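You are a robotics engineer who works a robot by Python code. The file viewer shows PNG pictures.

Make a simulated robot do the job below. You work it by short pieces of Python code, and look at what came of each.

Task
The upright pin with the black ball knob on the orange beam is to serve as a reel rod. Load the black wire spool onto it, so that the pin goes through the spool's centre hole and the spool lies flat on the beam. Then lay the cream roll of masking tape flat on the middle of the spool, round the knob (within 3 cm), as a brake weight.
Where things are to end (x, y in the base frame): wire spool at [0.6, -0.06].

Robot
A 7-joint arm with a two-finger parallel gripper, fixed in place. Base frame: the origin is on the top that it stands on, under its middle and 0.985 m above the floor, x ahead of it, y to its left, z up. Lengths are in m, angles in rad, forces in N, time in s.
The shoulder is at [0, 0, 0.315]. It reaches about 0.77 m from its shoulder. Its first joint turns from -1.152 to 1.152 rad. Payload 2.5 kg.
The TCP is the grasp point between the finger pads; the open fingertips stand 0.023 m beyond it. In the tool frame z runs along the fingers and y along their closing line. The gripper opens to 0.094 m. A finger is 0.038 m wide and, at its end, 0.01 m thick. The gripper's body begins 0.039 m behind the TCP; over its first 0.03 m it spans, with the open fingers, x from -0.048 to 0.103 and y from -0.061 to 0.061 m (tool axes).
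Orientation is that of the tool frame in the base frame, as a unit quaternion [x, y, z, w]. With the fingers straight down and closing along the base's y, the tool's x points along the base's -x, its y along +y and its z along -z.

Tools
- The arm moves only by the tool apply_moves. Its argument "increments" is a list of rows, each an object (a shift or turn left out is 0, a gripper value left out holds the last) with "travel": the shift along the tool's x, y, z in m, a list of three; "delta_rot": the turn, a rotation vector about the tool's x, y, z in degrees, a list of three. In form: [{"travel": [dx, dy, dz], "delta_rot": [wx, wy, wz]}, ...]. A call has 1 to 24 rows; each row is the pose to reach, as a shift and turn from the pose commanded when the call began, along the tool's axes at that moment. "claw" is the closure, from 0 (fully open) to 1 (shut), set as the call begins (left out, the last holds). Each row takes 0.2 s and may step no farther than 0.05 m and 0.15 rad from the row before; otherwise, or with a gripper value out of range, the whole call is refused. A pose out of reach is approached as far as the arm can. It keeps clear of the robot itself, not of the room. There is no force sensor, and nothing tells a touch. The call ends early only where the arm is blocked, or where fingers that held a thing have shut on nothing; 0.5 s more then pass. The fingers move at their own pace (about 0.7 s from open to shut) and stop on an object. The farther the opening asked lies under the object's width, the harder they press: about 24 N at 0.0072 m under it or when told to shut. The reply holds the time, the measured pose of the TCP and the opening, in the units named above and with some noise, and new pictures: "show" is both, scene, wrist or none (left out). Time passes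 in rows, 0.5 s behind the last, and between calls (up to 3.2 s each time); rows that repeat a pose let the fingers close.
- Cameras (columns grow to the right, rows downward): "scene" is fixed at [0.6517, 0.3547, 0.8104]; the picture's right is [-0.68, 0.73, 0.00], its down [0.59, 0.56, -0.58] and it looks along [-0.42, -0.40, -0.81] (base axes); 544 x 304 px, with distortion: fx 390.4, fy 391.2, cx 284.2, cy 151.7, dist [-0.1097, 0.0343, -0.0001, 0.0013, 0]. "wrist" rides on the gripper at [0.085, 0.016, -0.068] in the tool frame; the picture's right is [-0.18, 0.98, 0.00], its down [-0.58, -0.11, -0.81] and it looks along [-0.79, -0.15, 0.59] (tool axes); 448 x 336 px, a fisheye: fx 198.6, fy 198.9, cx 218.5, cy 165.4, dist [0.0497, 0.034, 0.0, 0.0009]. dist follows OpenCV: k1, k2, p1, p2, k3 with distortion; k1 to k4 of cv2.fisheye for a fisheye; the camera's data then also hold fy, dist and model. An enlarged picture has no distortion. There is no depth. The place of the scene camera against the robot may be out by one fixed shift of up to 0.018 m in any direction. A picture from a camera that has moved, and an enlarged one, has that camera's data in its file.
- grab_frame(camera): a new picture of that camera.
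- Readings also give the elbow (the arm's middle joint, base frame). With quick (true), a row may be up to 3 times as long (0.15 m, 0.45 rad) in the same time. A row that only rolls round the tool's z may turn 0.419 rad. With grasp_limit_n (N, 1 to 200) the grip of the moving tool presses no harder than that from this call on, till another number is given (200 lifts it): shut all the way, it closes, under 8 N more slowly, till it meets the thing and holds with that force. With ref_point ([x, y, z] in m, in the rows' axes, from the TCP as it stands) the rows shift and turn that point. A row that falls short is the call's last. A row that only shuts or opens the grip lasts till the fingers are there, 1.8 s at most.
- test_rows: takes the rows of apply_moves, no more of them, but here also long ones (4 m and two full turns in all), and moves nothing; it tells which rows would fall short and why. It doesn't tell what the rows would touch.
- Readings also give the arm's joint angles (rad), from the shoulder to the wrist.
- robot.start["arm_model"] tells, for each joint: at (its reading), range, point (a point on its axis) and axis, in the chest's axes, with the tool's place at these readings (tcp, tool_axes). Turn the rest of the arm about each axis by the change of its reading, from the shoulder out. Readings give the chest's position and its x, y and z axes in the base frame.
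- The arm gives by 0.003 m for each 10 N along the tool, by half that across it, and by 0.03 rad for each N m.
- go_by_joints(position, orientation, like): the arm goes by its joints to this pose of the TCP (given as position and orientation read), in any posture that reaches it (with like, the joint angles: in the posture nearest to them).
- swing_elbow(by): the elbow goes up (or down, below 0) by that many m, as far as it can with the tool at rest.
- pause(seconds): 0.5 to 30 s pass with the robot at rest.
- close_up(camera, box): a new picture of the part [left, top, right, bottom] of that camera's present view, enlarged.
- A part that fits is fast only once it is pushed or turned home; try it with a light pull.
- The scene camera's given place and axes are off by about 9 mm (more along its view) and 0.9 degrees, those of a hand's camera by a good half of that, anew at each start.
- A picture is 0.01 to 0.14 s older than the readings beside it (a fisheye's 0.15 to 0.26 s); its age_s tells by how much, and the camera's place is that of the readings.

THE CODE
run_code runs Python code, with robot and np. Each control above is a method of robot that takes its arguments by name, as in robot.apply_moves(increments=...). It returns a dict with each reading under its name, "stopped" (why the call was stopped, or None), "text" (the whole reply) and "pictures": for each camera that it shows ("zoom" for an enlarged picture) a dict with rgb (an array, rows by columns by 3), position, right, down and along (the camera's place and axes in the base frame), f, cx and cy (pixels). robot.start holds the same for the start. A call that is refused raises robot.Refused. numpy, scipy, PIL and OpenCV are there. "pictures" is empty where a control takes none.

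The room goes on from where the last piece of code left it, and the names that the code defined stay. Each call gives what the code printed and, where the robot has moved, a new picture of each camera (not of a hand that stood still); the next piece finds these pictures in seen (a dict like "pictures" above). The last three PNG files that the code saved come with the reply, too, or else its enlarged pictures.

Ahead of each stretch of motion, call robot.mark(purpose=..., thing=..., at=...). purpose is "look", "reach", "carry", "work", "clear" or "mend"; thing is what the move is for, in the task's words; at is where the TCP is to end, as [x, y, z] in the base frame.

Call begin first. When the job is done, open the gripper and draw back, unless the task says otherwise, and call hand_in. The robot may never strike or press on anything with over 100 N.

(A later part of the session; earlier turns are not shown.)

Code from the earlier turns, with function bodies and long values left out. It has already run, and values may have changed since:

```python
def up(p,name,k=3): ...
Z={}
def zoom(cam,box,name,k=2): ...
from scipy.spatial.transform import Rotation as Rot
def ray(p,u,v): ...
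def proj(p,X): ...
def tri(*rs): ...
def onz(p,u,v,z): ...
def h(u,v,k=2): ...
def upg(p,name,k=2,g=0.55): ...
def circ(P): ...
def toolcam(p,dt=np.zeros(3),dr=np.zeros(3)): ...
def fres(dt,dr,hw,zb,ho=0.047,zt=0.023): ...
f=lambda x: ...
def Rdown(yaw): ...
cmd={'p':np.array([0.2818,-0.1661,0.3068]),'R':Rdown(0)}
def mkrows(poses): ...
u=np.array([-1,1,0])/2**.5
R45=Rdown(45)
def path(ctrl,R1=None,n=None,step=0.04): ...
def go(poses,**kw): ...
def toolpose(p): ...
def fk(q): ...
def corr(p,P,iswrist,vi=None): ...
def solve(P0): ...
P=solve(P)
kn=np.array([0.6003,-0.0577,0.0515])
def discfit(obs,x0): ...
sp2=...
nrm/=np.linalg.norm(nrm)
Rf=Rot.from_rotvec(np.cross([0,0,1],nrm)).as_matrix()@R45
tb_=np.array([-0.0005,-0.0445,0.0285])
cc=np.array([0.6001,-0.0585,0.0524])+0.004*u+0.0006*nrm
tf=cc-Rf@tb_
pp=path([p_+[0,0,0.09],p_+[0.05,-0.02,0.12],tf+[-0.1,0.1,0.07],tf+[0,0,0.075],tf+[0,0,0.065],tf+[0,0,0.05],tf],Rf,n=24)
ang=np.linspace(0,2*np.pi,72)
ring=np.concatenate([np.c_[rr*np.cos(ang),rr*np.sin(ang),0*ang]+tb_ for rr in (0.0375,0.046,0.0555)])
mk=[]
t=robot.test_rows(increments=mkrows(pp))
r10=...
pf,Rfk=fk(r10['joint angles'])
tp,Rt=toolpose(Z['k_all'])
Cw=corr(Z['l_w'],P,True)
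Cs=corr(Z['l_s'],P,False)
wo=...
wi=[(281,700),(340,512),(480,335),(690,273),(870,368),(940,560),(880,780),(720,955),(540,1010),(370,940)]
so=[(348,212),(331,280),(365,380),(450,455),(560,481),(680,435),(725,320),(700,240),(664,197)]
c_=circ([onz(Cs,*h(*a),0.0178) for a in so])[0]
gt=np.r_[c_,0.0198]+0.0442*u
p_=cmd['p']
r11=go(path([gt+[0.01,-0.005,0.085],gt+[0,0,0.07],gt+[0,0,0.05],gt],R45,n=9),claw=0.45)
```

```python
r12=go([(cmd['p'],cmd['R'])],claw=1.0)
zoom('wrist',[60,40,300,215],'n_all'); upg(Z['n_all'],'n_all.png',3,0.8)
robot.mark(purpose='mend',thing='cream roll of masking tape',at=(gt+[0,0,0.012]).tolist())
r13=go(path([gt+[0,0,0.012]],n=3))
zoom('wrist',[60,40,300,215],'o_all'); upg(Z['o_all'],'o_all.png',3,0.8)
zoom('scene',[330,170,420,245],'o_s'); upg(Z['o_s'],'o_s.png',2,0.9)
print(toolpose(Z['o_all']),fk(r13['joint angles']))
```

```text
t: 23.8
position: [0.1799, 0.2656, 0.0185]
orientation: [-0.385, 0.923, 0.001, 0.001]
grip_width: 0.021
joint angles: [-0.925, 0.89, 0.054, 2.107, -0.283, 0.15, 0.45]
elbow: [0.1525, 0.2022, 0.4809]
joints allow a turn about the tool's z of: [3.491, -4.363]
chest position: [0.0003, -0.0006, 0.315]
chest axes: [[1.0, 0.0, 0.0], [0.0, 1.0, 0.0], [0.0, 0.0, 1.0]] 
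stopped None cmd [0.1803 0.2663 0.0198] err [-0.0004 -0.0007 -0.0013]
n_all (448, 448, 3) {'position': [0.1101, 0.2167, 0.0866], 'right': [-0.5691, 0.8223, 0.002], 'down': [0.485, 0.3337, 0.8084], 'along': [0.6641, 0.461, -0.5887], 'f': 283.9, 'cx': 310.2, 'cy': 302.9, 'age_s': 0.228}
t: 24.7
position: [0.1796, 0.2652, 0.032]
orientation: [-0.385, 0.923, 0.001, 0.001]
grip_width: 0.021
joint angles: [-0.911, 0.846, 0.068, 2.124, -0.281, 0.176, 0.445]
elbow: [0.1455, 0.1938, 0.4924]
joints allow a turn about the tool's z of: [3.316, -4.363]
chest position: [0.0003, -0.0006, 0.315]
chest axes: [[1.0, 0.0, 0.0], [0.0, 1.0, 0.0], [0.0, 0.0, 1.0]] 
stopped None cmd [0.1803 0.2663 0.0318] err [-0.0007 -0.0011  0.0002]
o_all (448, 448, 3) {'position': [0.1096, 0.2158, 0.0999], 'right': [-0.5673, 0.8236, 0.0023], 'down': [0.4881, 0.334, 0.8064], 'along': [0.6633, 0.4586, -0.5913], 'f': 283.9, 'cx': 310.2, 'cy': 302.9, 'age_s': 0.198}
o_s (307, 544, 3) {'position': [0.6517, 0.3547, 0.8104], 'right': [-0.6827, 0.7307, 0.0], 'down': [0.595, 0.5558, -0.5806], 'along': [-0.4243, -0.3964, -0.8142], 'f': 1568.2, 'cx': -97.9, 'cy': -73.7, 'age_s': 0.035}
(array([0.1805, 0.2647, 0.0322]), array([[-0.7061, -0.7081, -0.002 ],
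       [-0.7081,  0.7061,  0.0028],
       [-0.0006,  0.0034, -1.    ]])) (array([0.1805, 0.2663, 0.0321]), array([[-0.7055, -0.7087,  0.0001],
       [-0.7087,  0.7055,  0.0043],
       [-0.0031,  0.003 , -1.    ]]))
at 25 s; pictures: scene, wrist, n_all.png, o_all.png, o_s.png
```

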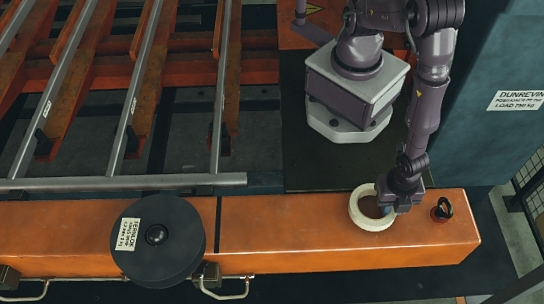

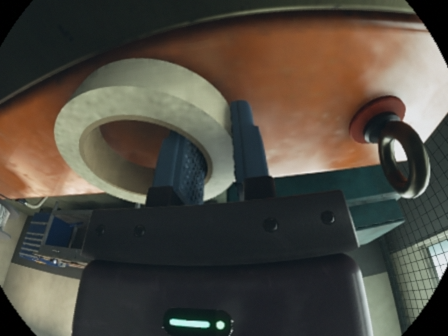

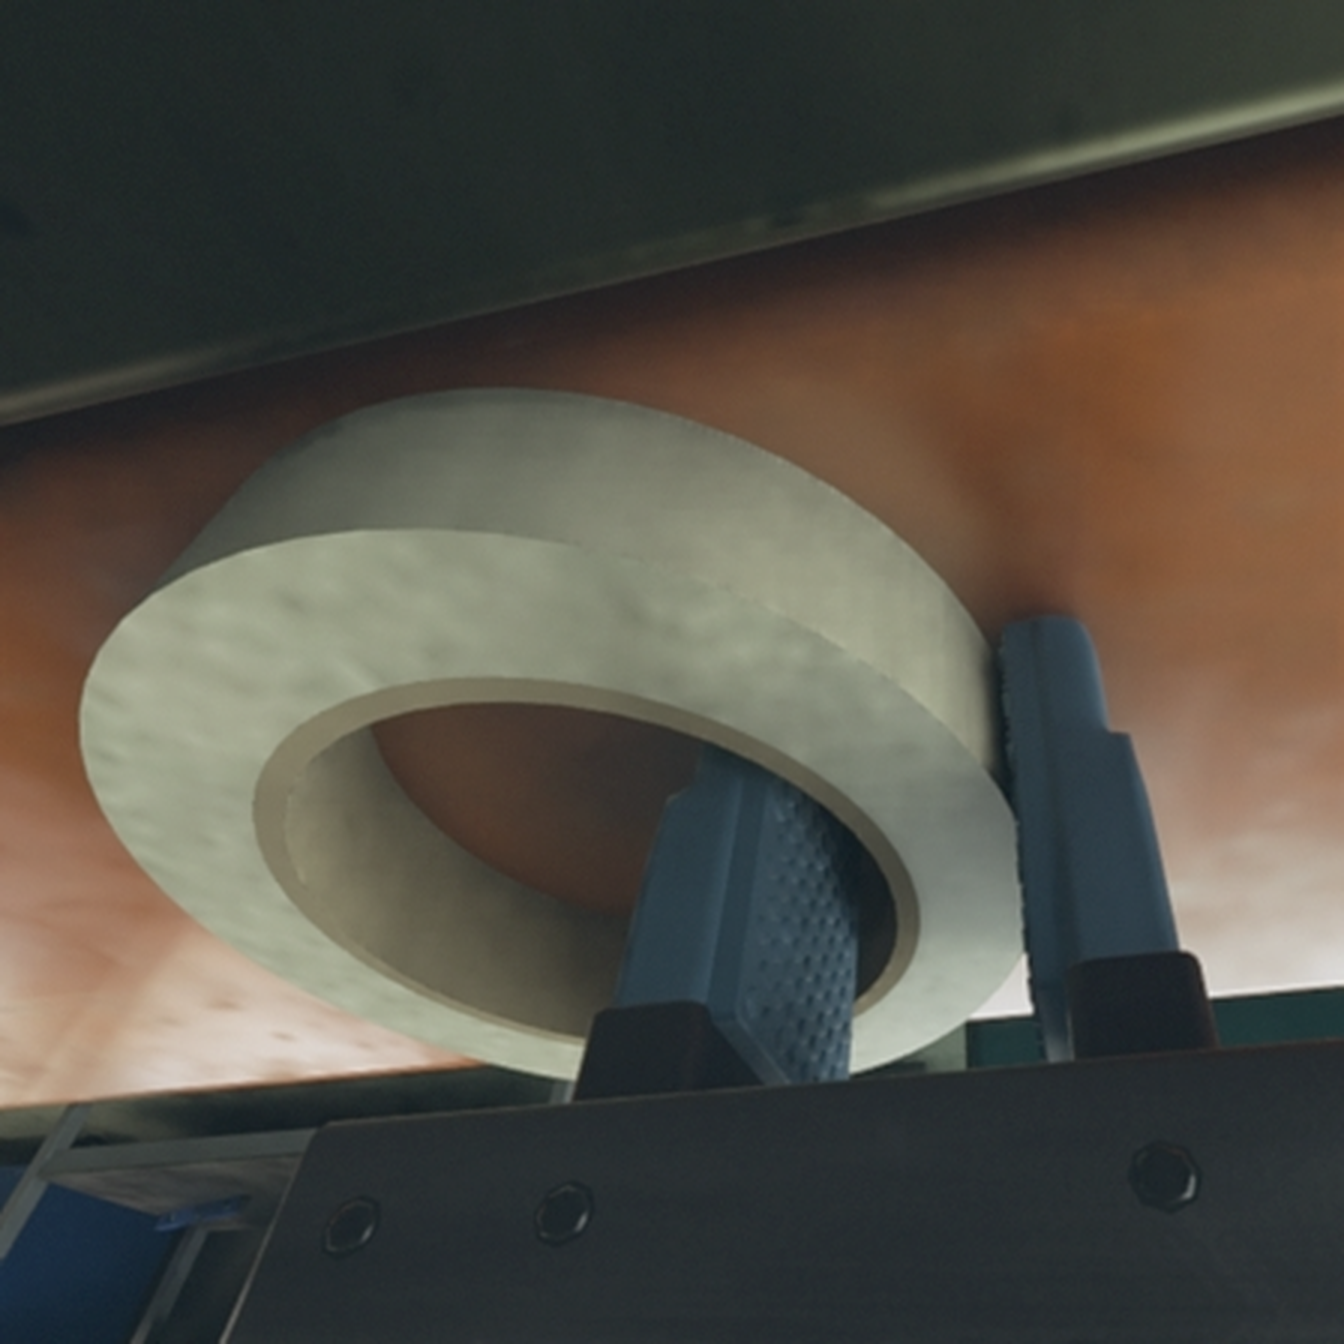

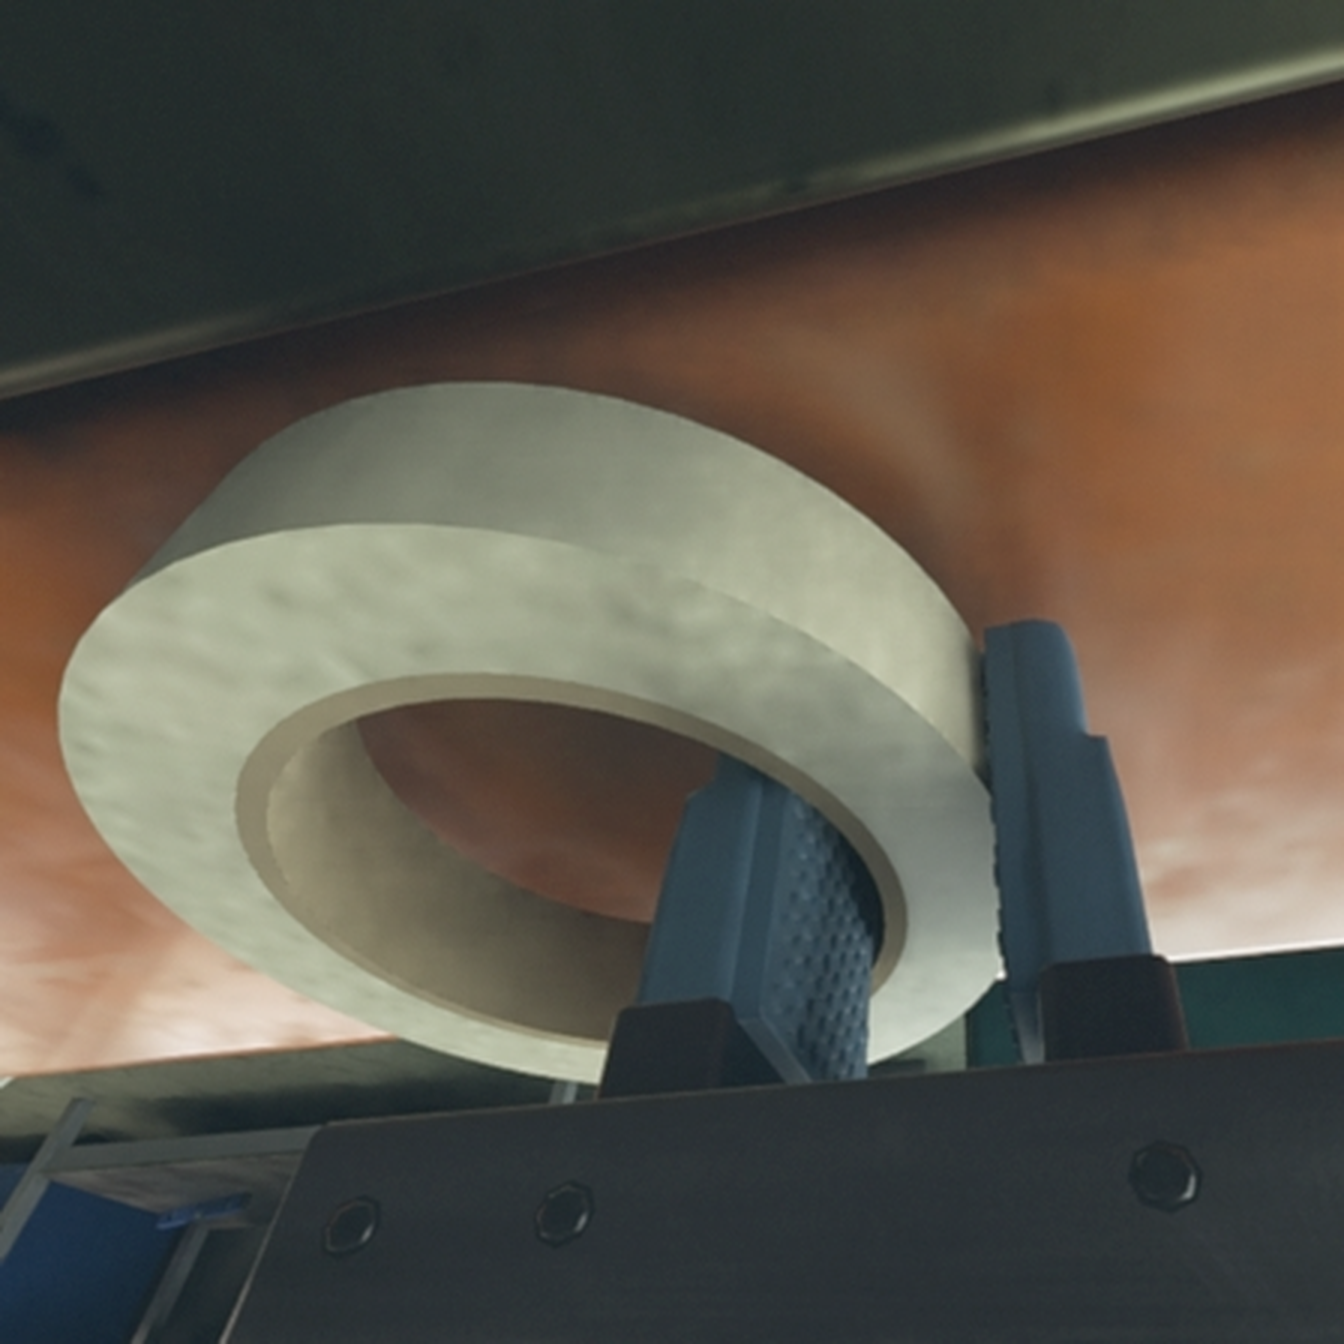

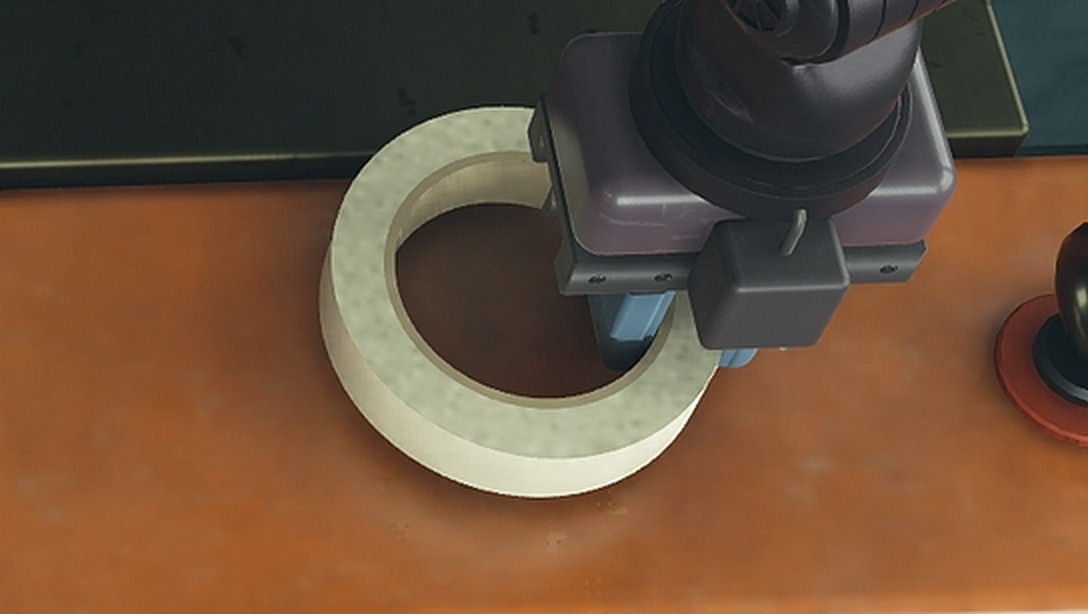

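```python
C=toolcam(Z['o_all'],P['wt'],P['wr'])
oo=[(58,715),(95,618),(220,548),(390,523),(560,540),(720,592),(900,698),(988,790),(960,1017),(875,1061),(590,1083),(390,1037),(240,952),(115,838)]
oi=[(268,812),(330,733),(480,698),(620,716),(720,752),(830,822),(886,920),(873,966),(608,1042),(450,1005),(330,925)]
ob=[(480,381),(340,405),(250,455),(640,404),(800,470),(900,555),(975,645)]
tpz=discfit([(C,3,oo,0.0555,0),(C,3,oi,0.0375,0),(C,3,ob,0.0555,0.024)],[0,-0.044,0.002])
tb_=tpz[:3]+0.024*np.array([tpz[3],tpz[4],1]);print(tb_)
tf=cc-Rf@tb_;print(tf)
ta=tf+[0,0,0.026]
p_=cmd['p']
pp=path([p_+[0,0,0.03],p_+[0.08,-0.07,0.05],ta+[-0.16,0.12,0.02],ta+[-0.02,0.02,0.025],ta+[0,0,0.022],ta],Rf,n=20)
ring=np.concatenate([np.c_[rr*np.cos(ang),rr*np.sin(ang),0*ang]+tb_ for rr in (0.0375,0.046,0.0555)])
mk=[];ms=[]
for p,R in pp:
    X=p+ring@R.T
    over=np.linalg.norm(X[:,:2]-sp2[:2],axis=1)<0.13
    mk.append(np.linalg.norm(X-kn,axis=1).min()-0.0205)
    if over.any():ms.append(((X[over]-sp2[:3])@nrm).min())
print(min(mk),min(ms))
t=robot.test_rows(increments=mkrows(pp));print(t['text'])
if 'every row' in t['text'] and min(mk)>0.012 and min(ms)>0.02 and abs(tb_[2]-0.026)<0.003:
    robot.mark(purpose='carry',thing='cream roll of masking tape',at=tf.tolist())
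    r14=go(pp)
    zoom('wrist',[60,40,300,215],'p_all'); upg(Z['p_all'],'p_all.png',3,0.7)
    zoom('scene',[90,190,220,295],'p_sp'); upg(Z['p_sp'],'p_sp.png',3,0.6)
    print(toolpose(Z['p_all']),fk(r14['joint angles'])[0])
```

```text
centre [-0.0005 -0.0436 -0.    ] tilt deg [0.1134 0.0325] rms 0.0005100404266588514
[-0.0004 -0.0436  0.024 ]
[ 0.5655 -0.0244  0.0751]
0.024033305461274915 0.026815720455924934
every row is in reach
t: 29.1
position: [0.5667, -0.0238, 0.1002]
orientation: [-0.384, 0.923, -0.019, 0.007]
grip_width: 0.0212
joint angles: [0.148, 1.211, 0.267, 0.904, -0.33, 1.033, -0.675]
elbow: [0.288, -0.0367, 0.3978]
joints allow a turn about the tool's z of: [4.014, -2.443]
chest position: [0.0003, -0.0006, 0.315]
chest axes: [[1.0, 0.0, 0.0], [0.0, 1.0, 0.0], [0.0, 0.0, 1.0]] 
stopped None cmd [ 0.5655 -0.0244  0.1011] err [ 0.0012  0.0006 -0.0009]
p_all (448, 448, 3) {'position': [0.4928, -0.07, 0.1678], 'right': [-0.5673, 0.8223, -0.0425], 'down': [0.4651, 0.3626, 0.8076], 'along': [0.6796, 0.4385, -0.5882], 'f': 283.9, 'cx': 310.2, 'cy': 302.9, 'age_s': 0.201}
p_sp (307, 544, 3) {'position': [0.6517, 0.3547, 0.8104], 'right': [-0.6827, 0.7307, 0.0], 'down': [0.595, 0.5558, -0.5806], 'along': [-0.4243, -0.3964, -0.8142], 'f': 1082.6, 'cx': 642.5, 'cy': -106.5, 'age_s': 0.037}
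(array([ 0.5655, -0.0234,  0.1004]), array([[-0.7056, -0.7081,  0.0261],
       [-0.7086,  0.7049, -0.0322],
       [ 0.0044, -0.0412, -0.9991]])) [ 0.5664 -0.0239  0.1005]
at 29 s; pictures: scene, wrist, p_all.png, p_sp.png
```

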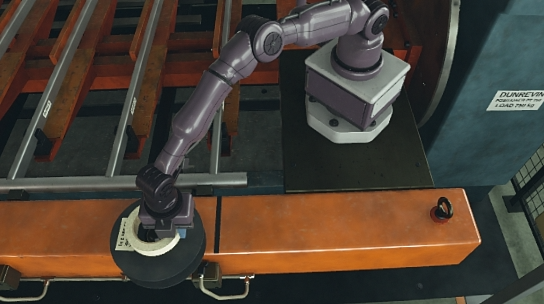

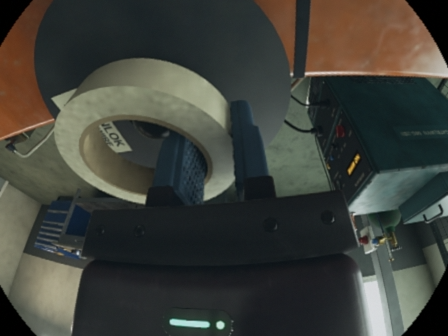

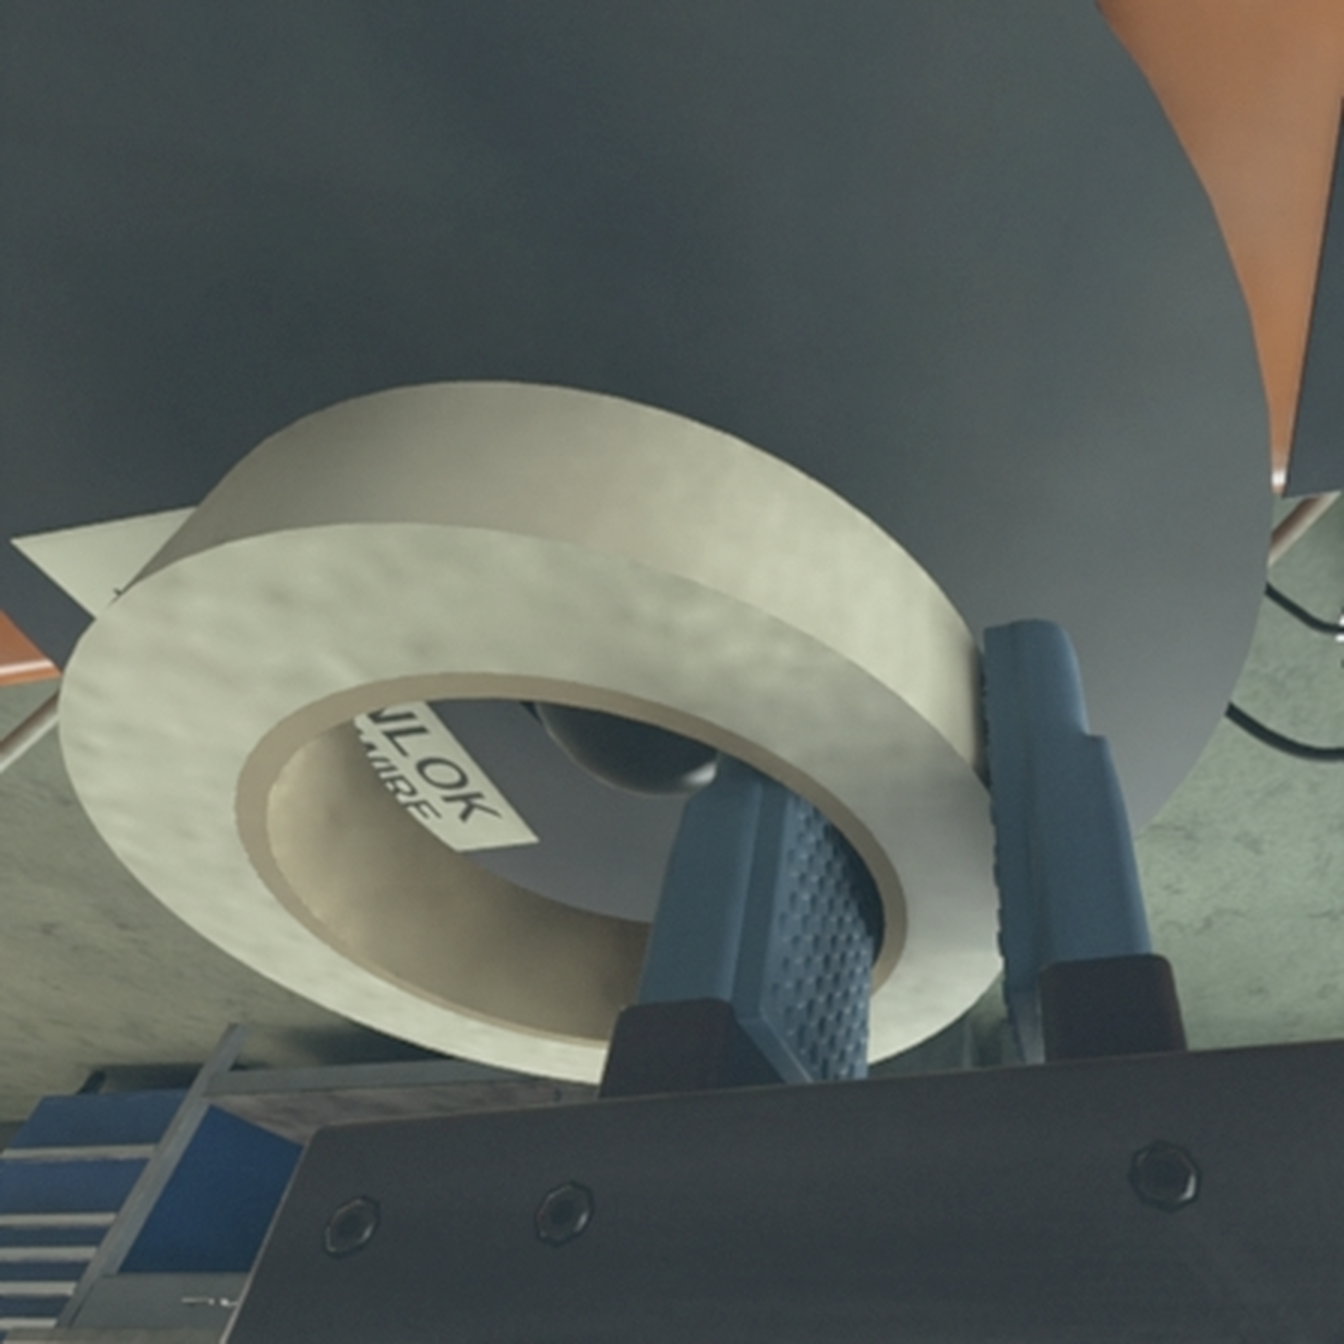

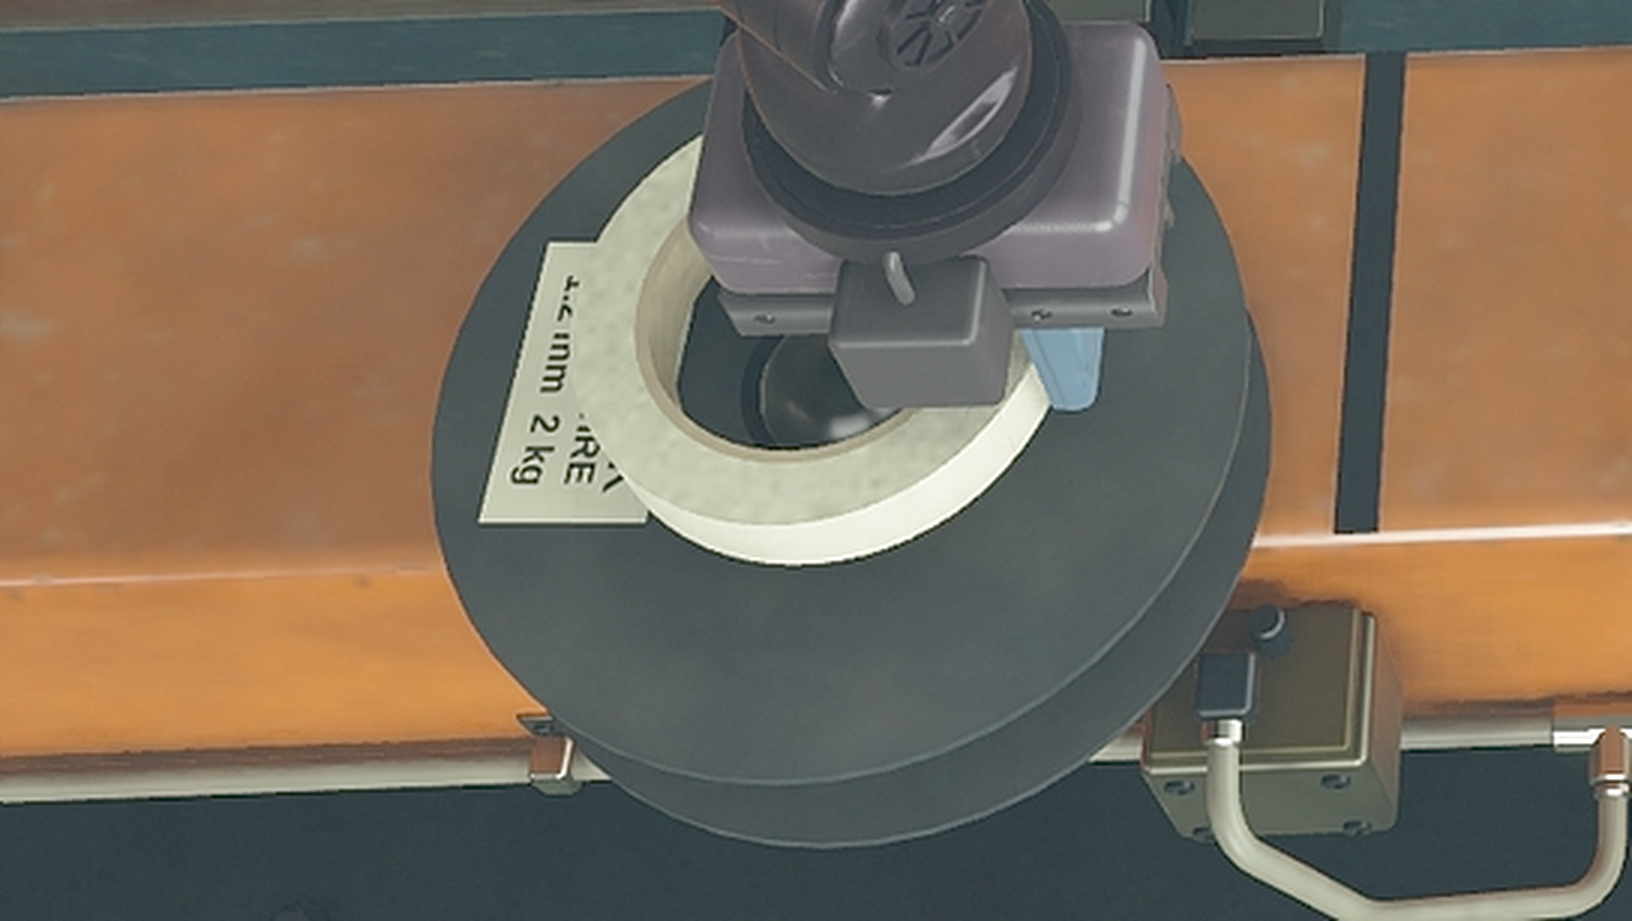

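```python
C=toolcam(Z['p_all'],P['wt'],P['wr'])
rr_=[(1098,0),(1150,85),(1210,195),(1250,305),(1272,440),(1267,585),(1227,712),(1137,838),(0,608),(58,668)]
for z in (0.048,0.05,0.052,0.054): print(z,circ([onz(C,*h(*a,3),z) for a in rr_]))
tf2=tf+[0,0,0.001]+0.001*u
robot.mark(purpose='carry',thing='cream roll of masking tape',at=tf2.tolist())
r15=go(path([tf2],n=5))
zoom('wrist',[60,40,300,215],'q_all'); upg(Z['q_all'],'q_all.png',3,0.7)
zoom('scene',[90,190,220,295],'q_sp'); upg(Z['q_sp'],'q_sp.png',3,0.6)
print(toolpose(Z['q_all']),fk(r15['joint angles'])[0])
```

```text
0.048 (array([ 0.002 , -0.0447]), 0.0969, 0.00015)
0.05 (array([ 0.0006, -0.0457]), 0.0986, 0.00015)
0.052 (array([-0.0008, -0.0468]), 0.1004, 0.00015)
0.054 (array([-0.0022, -0.0479]), 0.1021, 0.00015)
t: 30.3
position: [0.5665, -0.0232, 0.0761]
orientation: [-0.384, 0.923, -0.021, 0.007]
grip_width: 0.0212
joint angles: [0.143, 1.262, 0.26, 0.888, -0.333, 0.997, -0.674]
elbow: [0.2923, -0.0354, 0.3825]
joints allow a turn about the tool's z of: [4.014, -2.443]
chest position: [0.0003, -0.0006, 0.315]
chest axes: [[1.0, 0.0, 0.0], [0.0, 1.0, 0.0], [0.0, 0.0, 1.0]] 
stopped None cmd [ 0.5648 -0.0237  0.0761] err [ 0.0017  0.0005 -0.    ]
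q_all (448, 448, 3) {'position': [0.4927, -0.0703, 0.1438], 'right': [-0.5642, 0.8244, -0.045], 'down': [0.4641, 0.3618, 0.8086], 'along': [0.6828, 0.4354, -0.5868], 'f': 283.9, 'cx': 310.2, 'cy': 302.9, 'age_s': 0.223}
q_sp (307, 544, 3) {'position': [0.6517, 0.3547, 0.8104], 'right': [-0.6827, 0.7307, 0.0], 'down': [0.595, 0.5558, -0.5806], 'along': [-0.4243, -0.3964, -0.8142], 'f': 1082.6, 'cx': 642.5, 'cy': -106.5, 'age_s': 0.026}
(array([ 0.5658, -0.0241,  0.0766]), array([[-0.7082, -0.7054,  0.0288],
       [-0.706 ,  0.7074, -0.0334],
       [ 0.0032, -0.044 , -0.999 ]])) [ 0.5657 -0.0232  0.0758]
at 30 s; pictures: scene, wrist, q_all.png, q_sp.png
```

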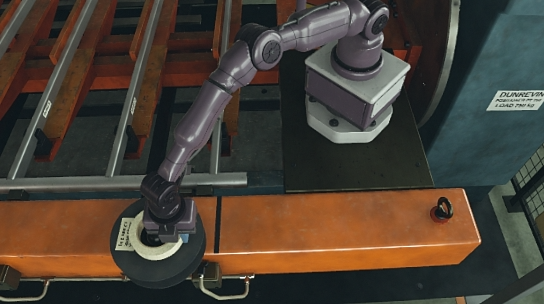

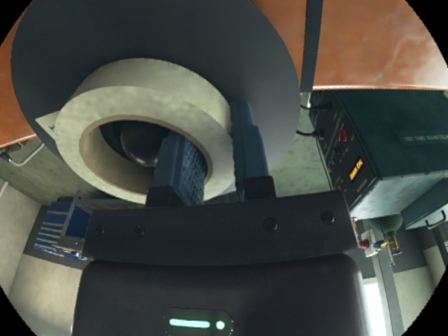

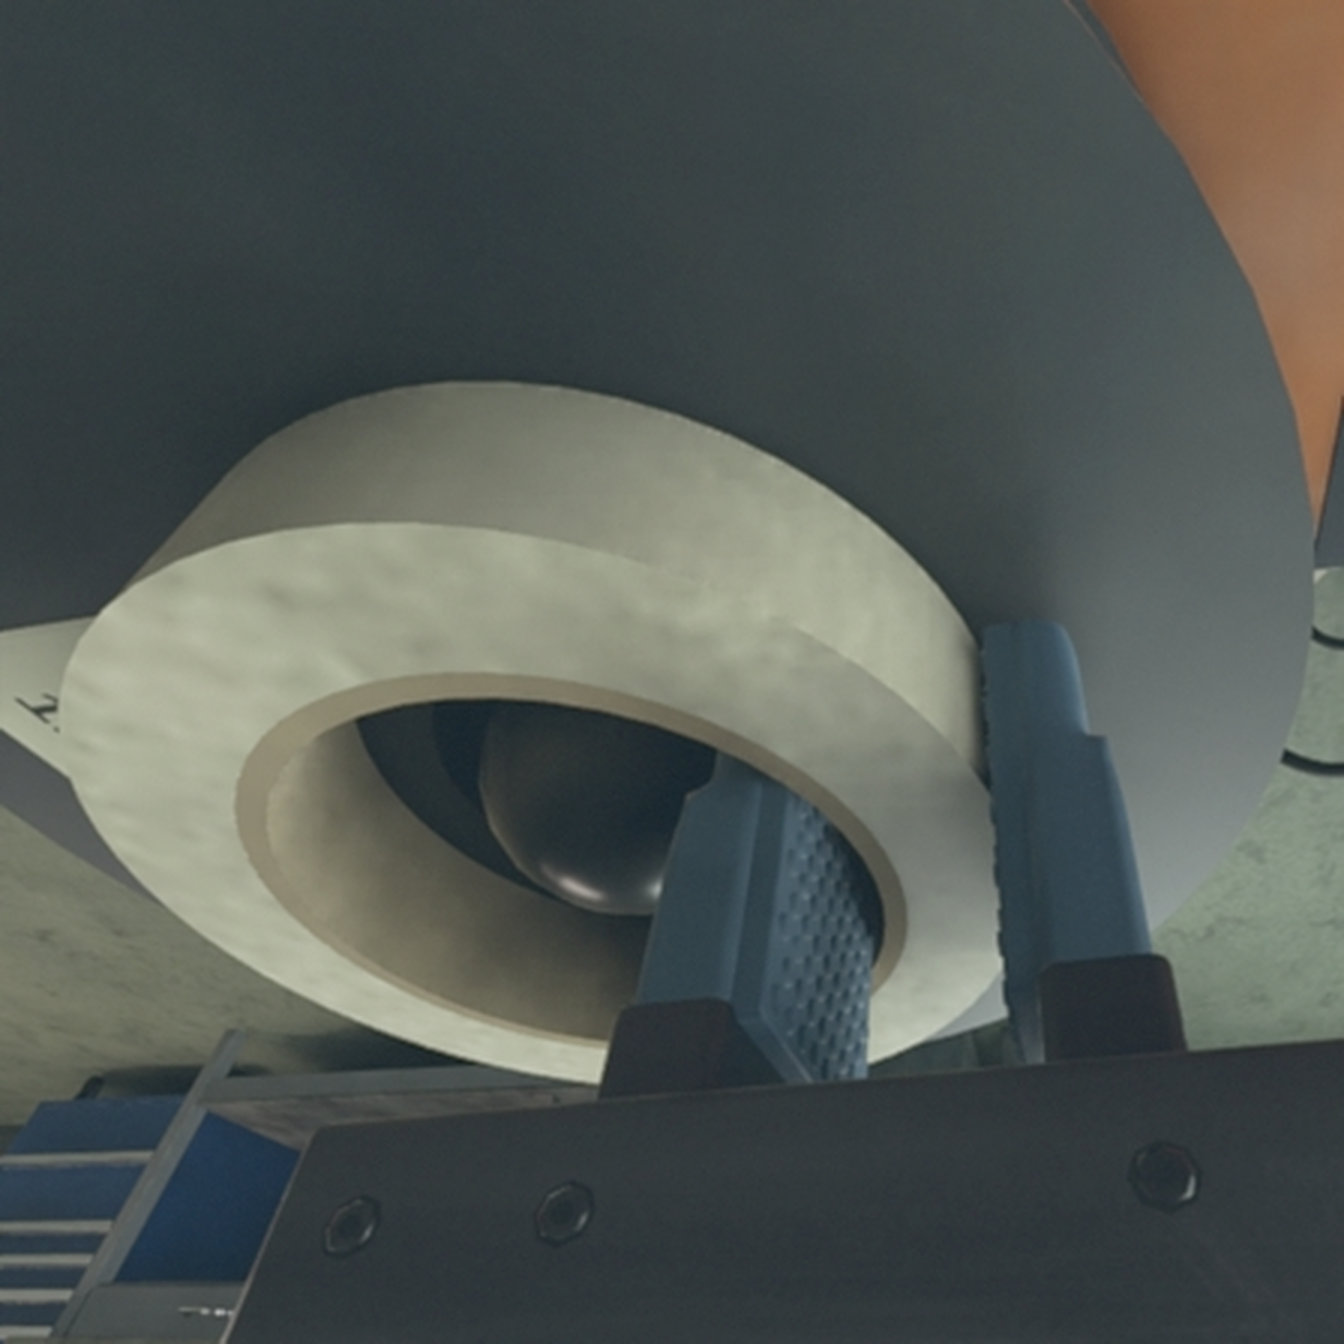

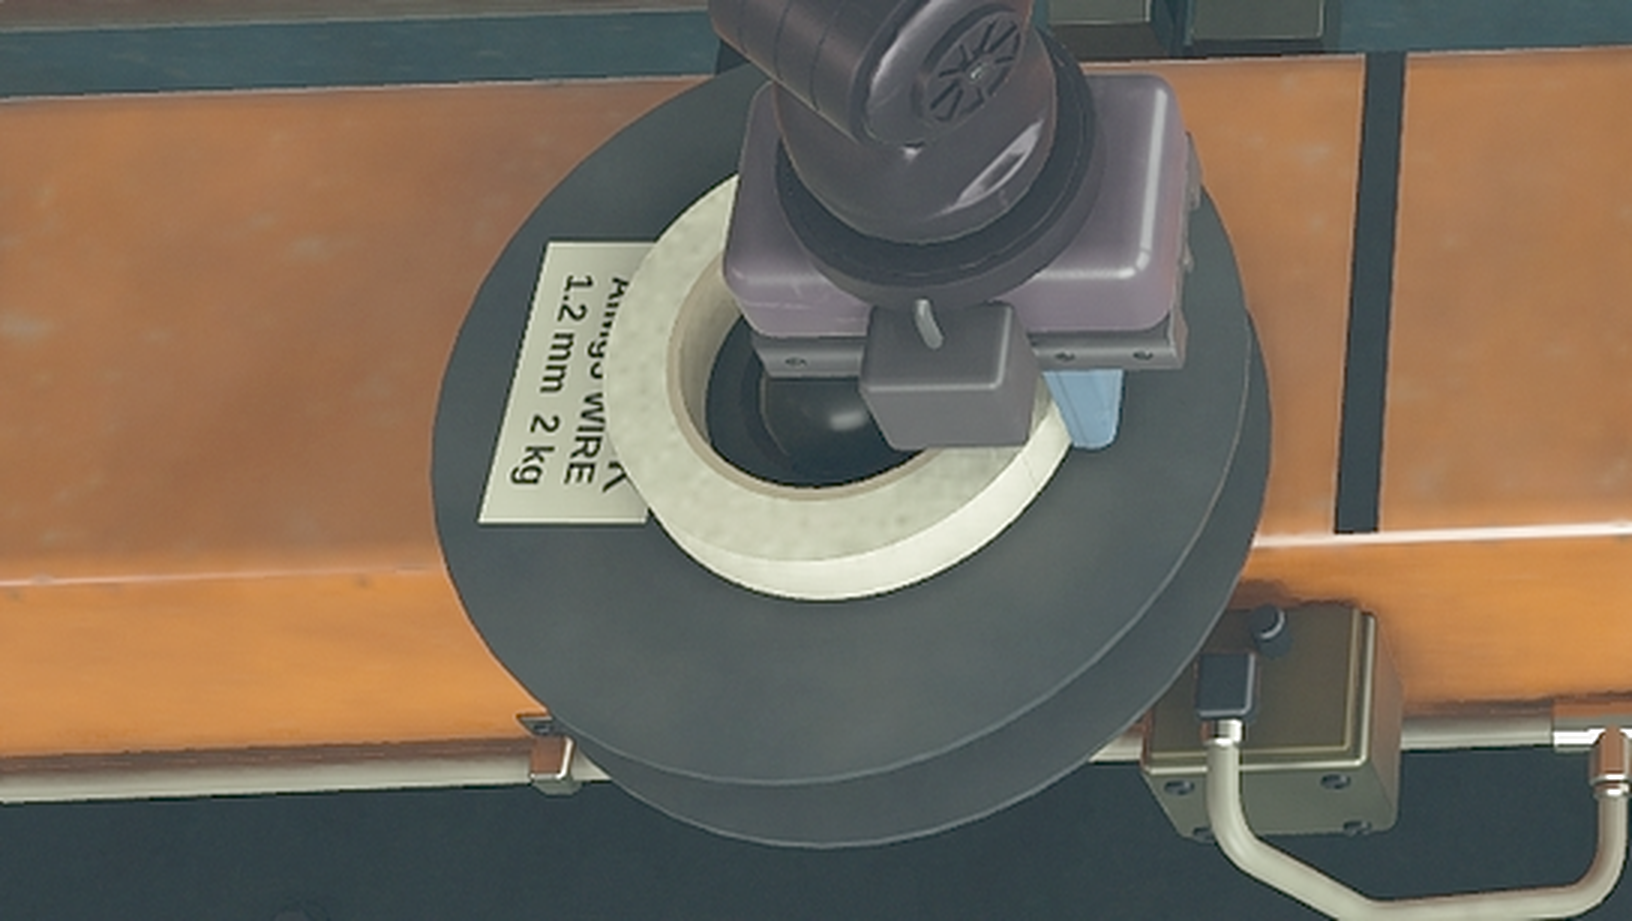

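```python
end=np.array([0.45,-0.02,0.21])
robot.mark(purpose='clear',thing='cream roll of masking tape',at=end.tolist())
r16=go([(cmd['p'],cmd['R'])],claw=0.685)
if r16['grip_width']>0.027:
    p_=cmd['p'].copy()
    r17=go([(p_+nrm*d,Rf) for d in (0.005,0.018,0.04)])
    p_=cmd['p'].copy()
    r18=go(path([p_+[0,0,0.06],end],n=7),claw=0.0)
    zoom('wrist',[40,0,300,200],'r_all'); upg(Z['r_all'],'r_all.png',3,0.7)
    zoom('scene',[90,190,220,295],'r_sp'); upg(Z['r_sp'],'r_sp.png',3,0.6)
```

```text
t: 30.9
position: [0.5662, -0.0241, 0.0751]
orientation: [-0.383, 0.924, -0.021, 0.007]
grip_width: 0.0302
joint angles: [0.143, 1.264, 0.26, 0.887, -0.333, 0.997, -0.674]
elbow: [0.2923, -0.0354, 0.3825]
joints allow a turn about the tool's z of: [4.014, -2.443]
chest position: [0.0003, -0.0006, 0.315]
chest axes: [[1.0, 0.0, 0.0], [0.0, 1.0, 0.0], [0.0, 0.0, 1.0]] 
stopped None cmd [ 0.5648 -0.0237  0.0761] err [ 0.0014 -0.0004 -0.001 ]
t: 32.0
position: [0.5647, -0.0218, 0.1158]
orientation: [-0.383, 0.924, -0.021, 0.007]
grip_width: 0.0302
joint angles: [0.148, 1.166, 0.267, 0.942, -0.323, 1.04, -0.67]
elbow: [0.287, -0.0346, 0.4098]
joints allow a turn about the tool's z of: [4.014, -2.618]
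chest position: [0.0003, -0.0006, 0.315]
chest axes: [[1.0, 0.0, 0.0], [0.0, 1.0, 0.0], [0.0, 0.0, 1.0]] 
stopped None cmd [ 0.5636 -0.0225  0.1161] err [ 0.0011  0.0007 -0.0003]
t: 33.8
position: [0.4486, -0.0206, 0.2086]
orientation: [-0.383, 0.924, -0.021, 0.008]
grip_width: 0.0935
joint angles: [0.255, 0.627, 0.304, 1.641, -0.269, 0.885, -0.627]
elbow: [0.187, -0.0445, 0.5445]
joints allow a turn about the tool's z of: [4.538, -2.793]
chest position: [0.0003, -0.0006, 0.315]
chest axes: [[1.0, 0.0, 0.0], [0.0, 1.0, 0.0], [0.0, 0.0, 1.0]] 
stopped None cmd [ 0.45 -0.02  0.21] err [-0.0014 -0.0006 -0.0014]
r_all (448, 448, 3) {'position': [0.3772, -0.0665, 0.2767], 'right': [-0.5656, 0.8235, -0.0435], 'down': [0.4639, 0.3614, 0.8088], 'along': [0.6818, 0.4372, -0.5864], 'f': 226.6, 'cx': 327.4, 'cy': 350.1, 'age_s': 0.205}
r_sp (307, 544, 3) {'position': [0.6517, 0.3547, 0.8104], 'right': [-0.6827, 0.7307, 0.0], 'down': [0.595, 0.5558, -0.5806], 'along': [-0.4243, -0.3964, -0.8142], 'f': 1082.6, 'cx': 642.5, 'cy': -106.5, 'age_s': 0.042}
at 34 s; pictures: scene, wrist, r_all.png, r_sp.png
```

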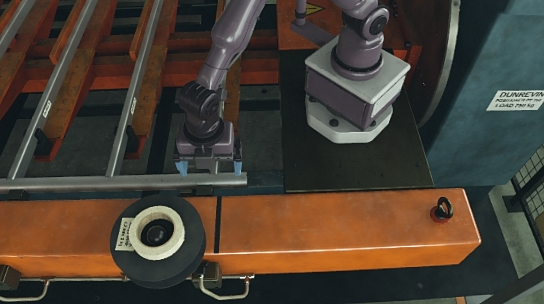

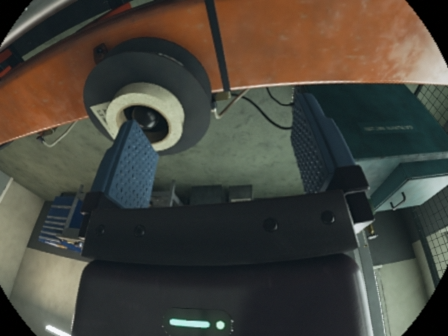

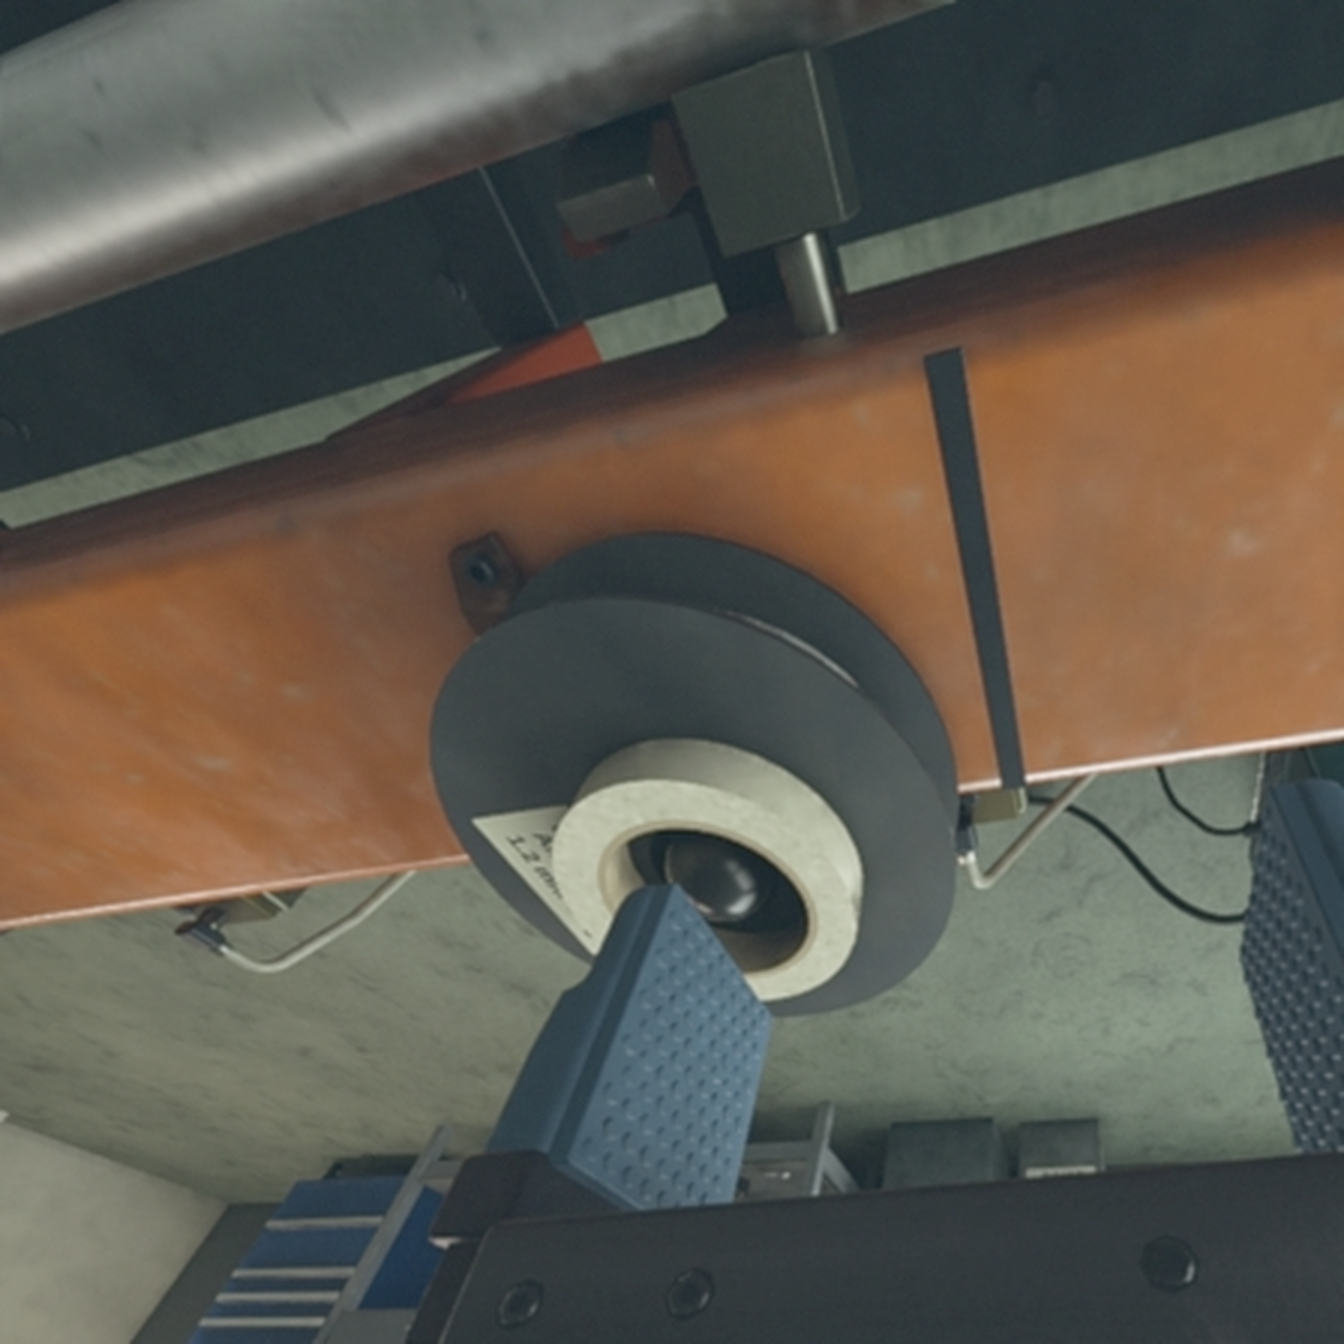

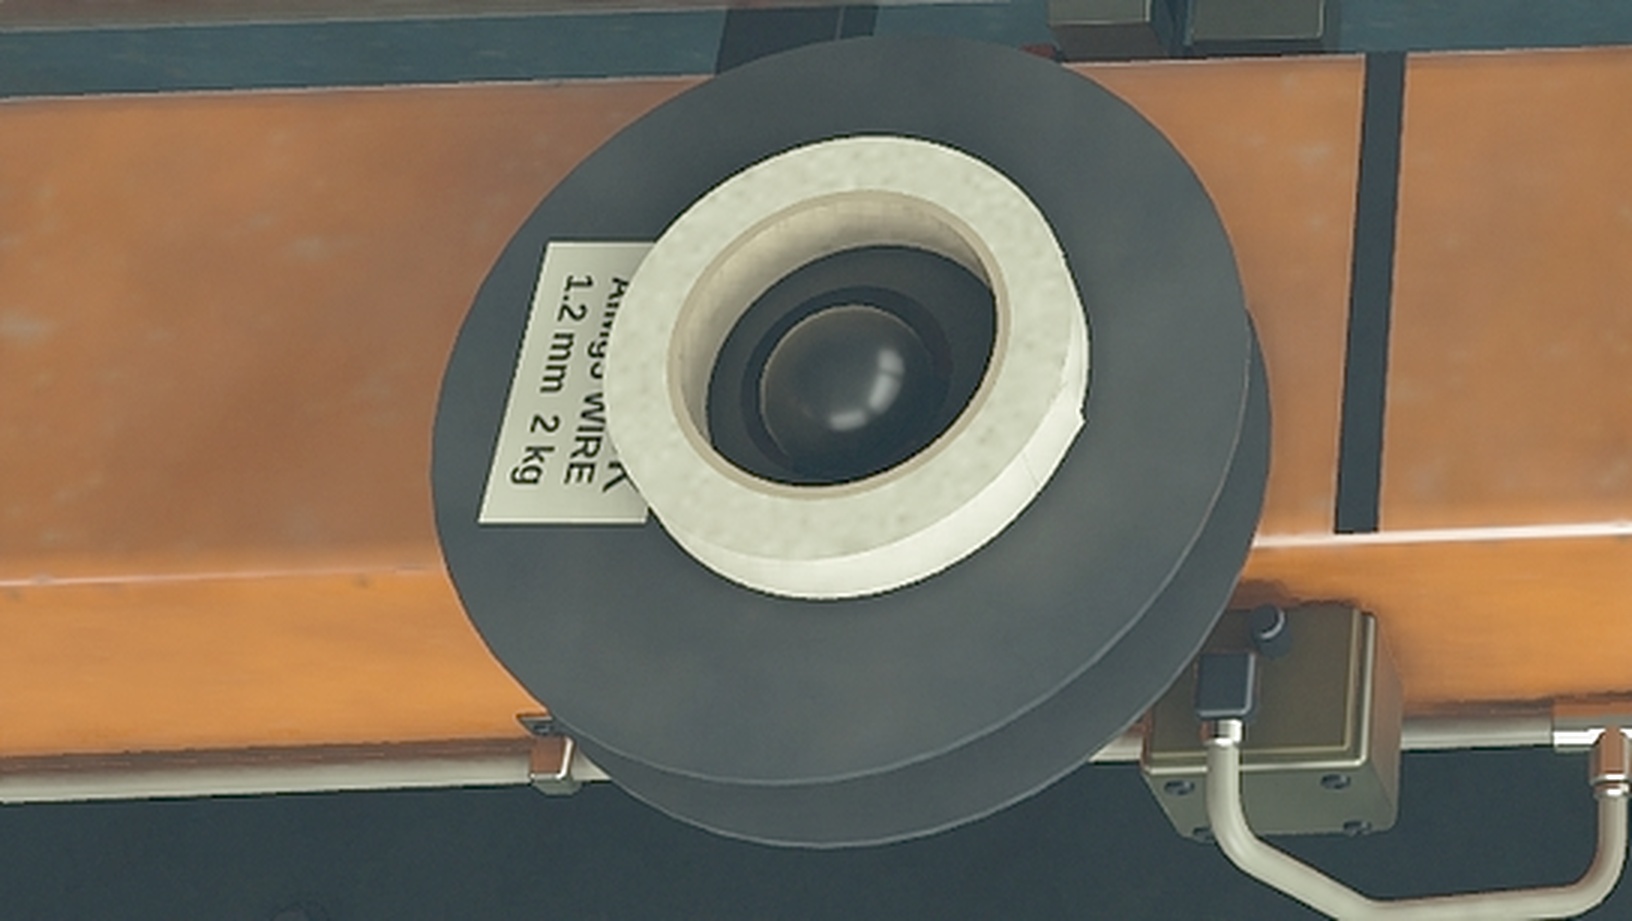

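```python
Cs=corr(Z['r_sp'],P,False);Cw=corr(Z['r_all'],P,True)
a=discfit([(Cs,3,[(880,135),(740,172),(655,243),(603,380),(650,505),(800,561),(950,510),(1050,410),(1063,255),(1000,168)],0.0555,0),
(Cs,3,[(720,575),(825,600),(950,565),(1050,475)],0.0555,-0.024),
(Cw,3,[(552,860),(580,800),(660,778),(760,806),(857,930),(830,978),(770,1000),(595,955)],0.0555,0)],[0.598,-0.056,0.076])
b=discfit([(Cs,3,[(910,35),(715,75),(545,200),(431,465),(470,620),(560,727),(750,782),(950,747),(1130,590),(1248,340),(1200,187),(1065,65)],0.0997,0),
(Cw,3,[(429,745),(470,643),(600,596),(750,622),(955,880),(915,970),(800,1016),(470,857),(540,932)],0.0997,0)],[0.6,-0.058,0.052])
print('tape to knob',np.linalg.norm(a[:2]-kn[:2]),'spool to goal',np.linalg.norm(b[:2]-[0.6,-0.06]))
```

```text
centre [ 0.5963 -0.0546  0.0785] tilt deg [-3.6427  3.4662] rms 0.0010891194472394039
centre [ 0.6    -0.0594  0.0517] tilt deg [-1.8672  1.525 ] rms 0.0012436378815679997
tape to knob 0.005099798175851254 spool to goal 0.0005776704820104503
at 34 s; pictures: none, as the robot has not moved
```

Request:
hand_in()

```text
Handed in.
```

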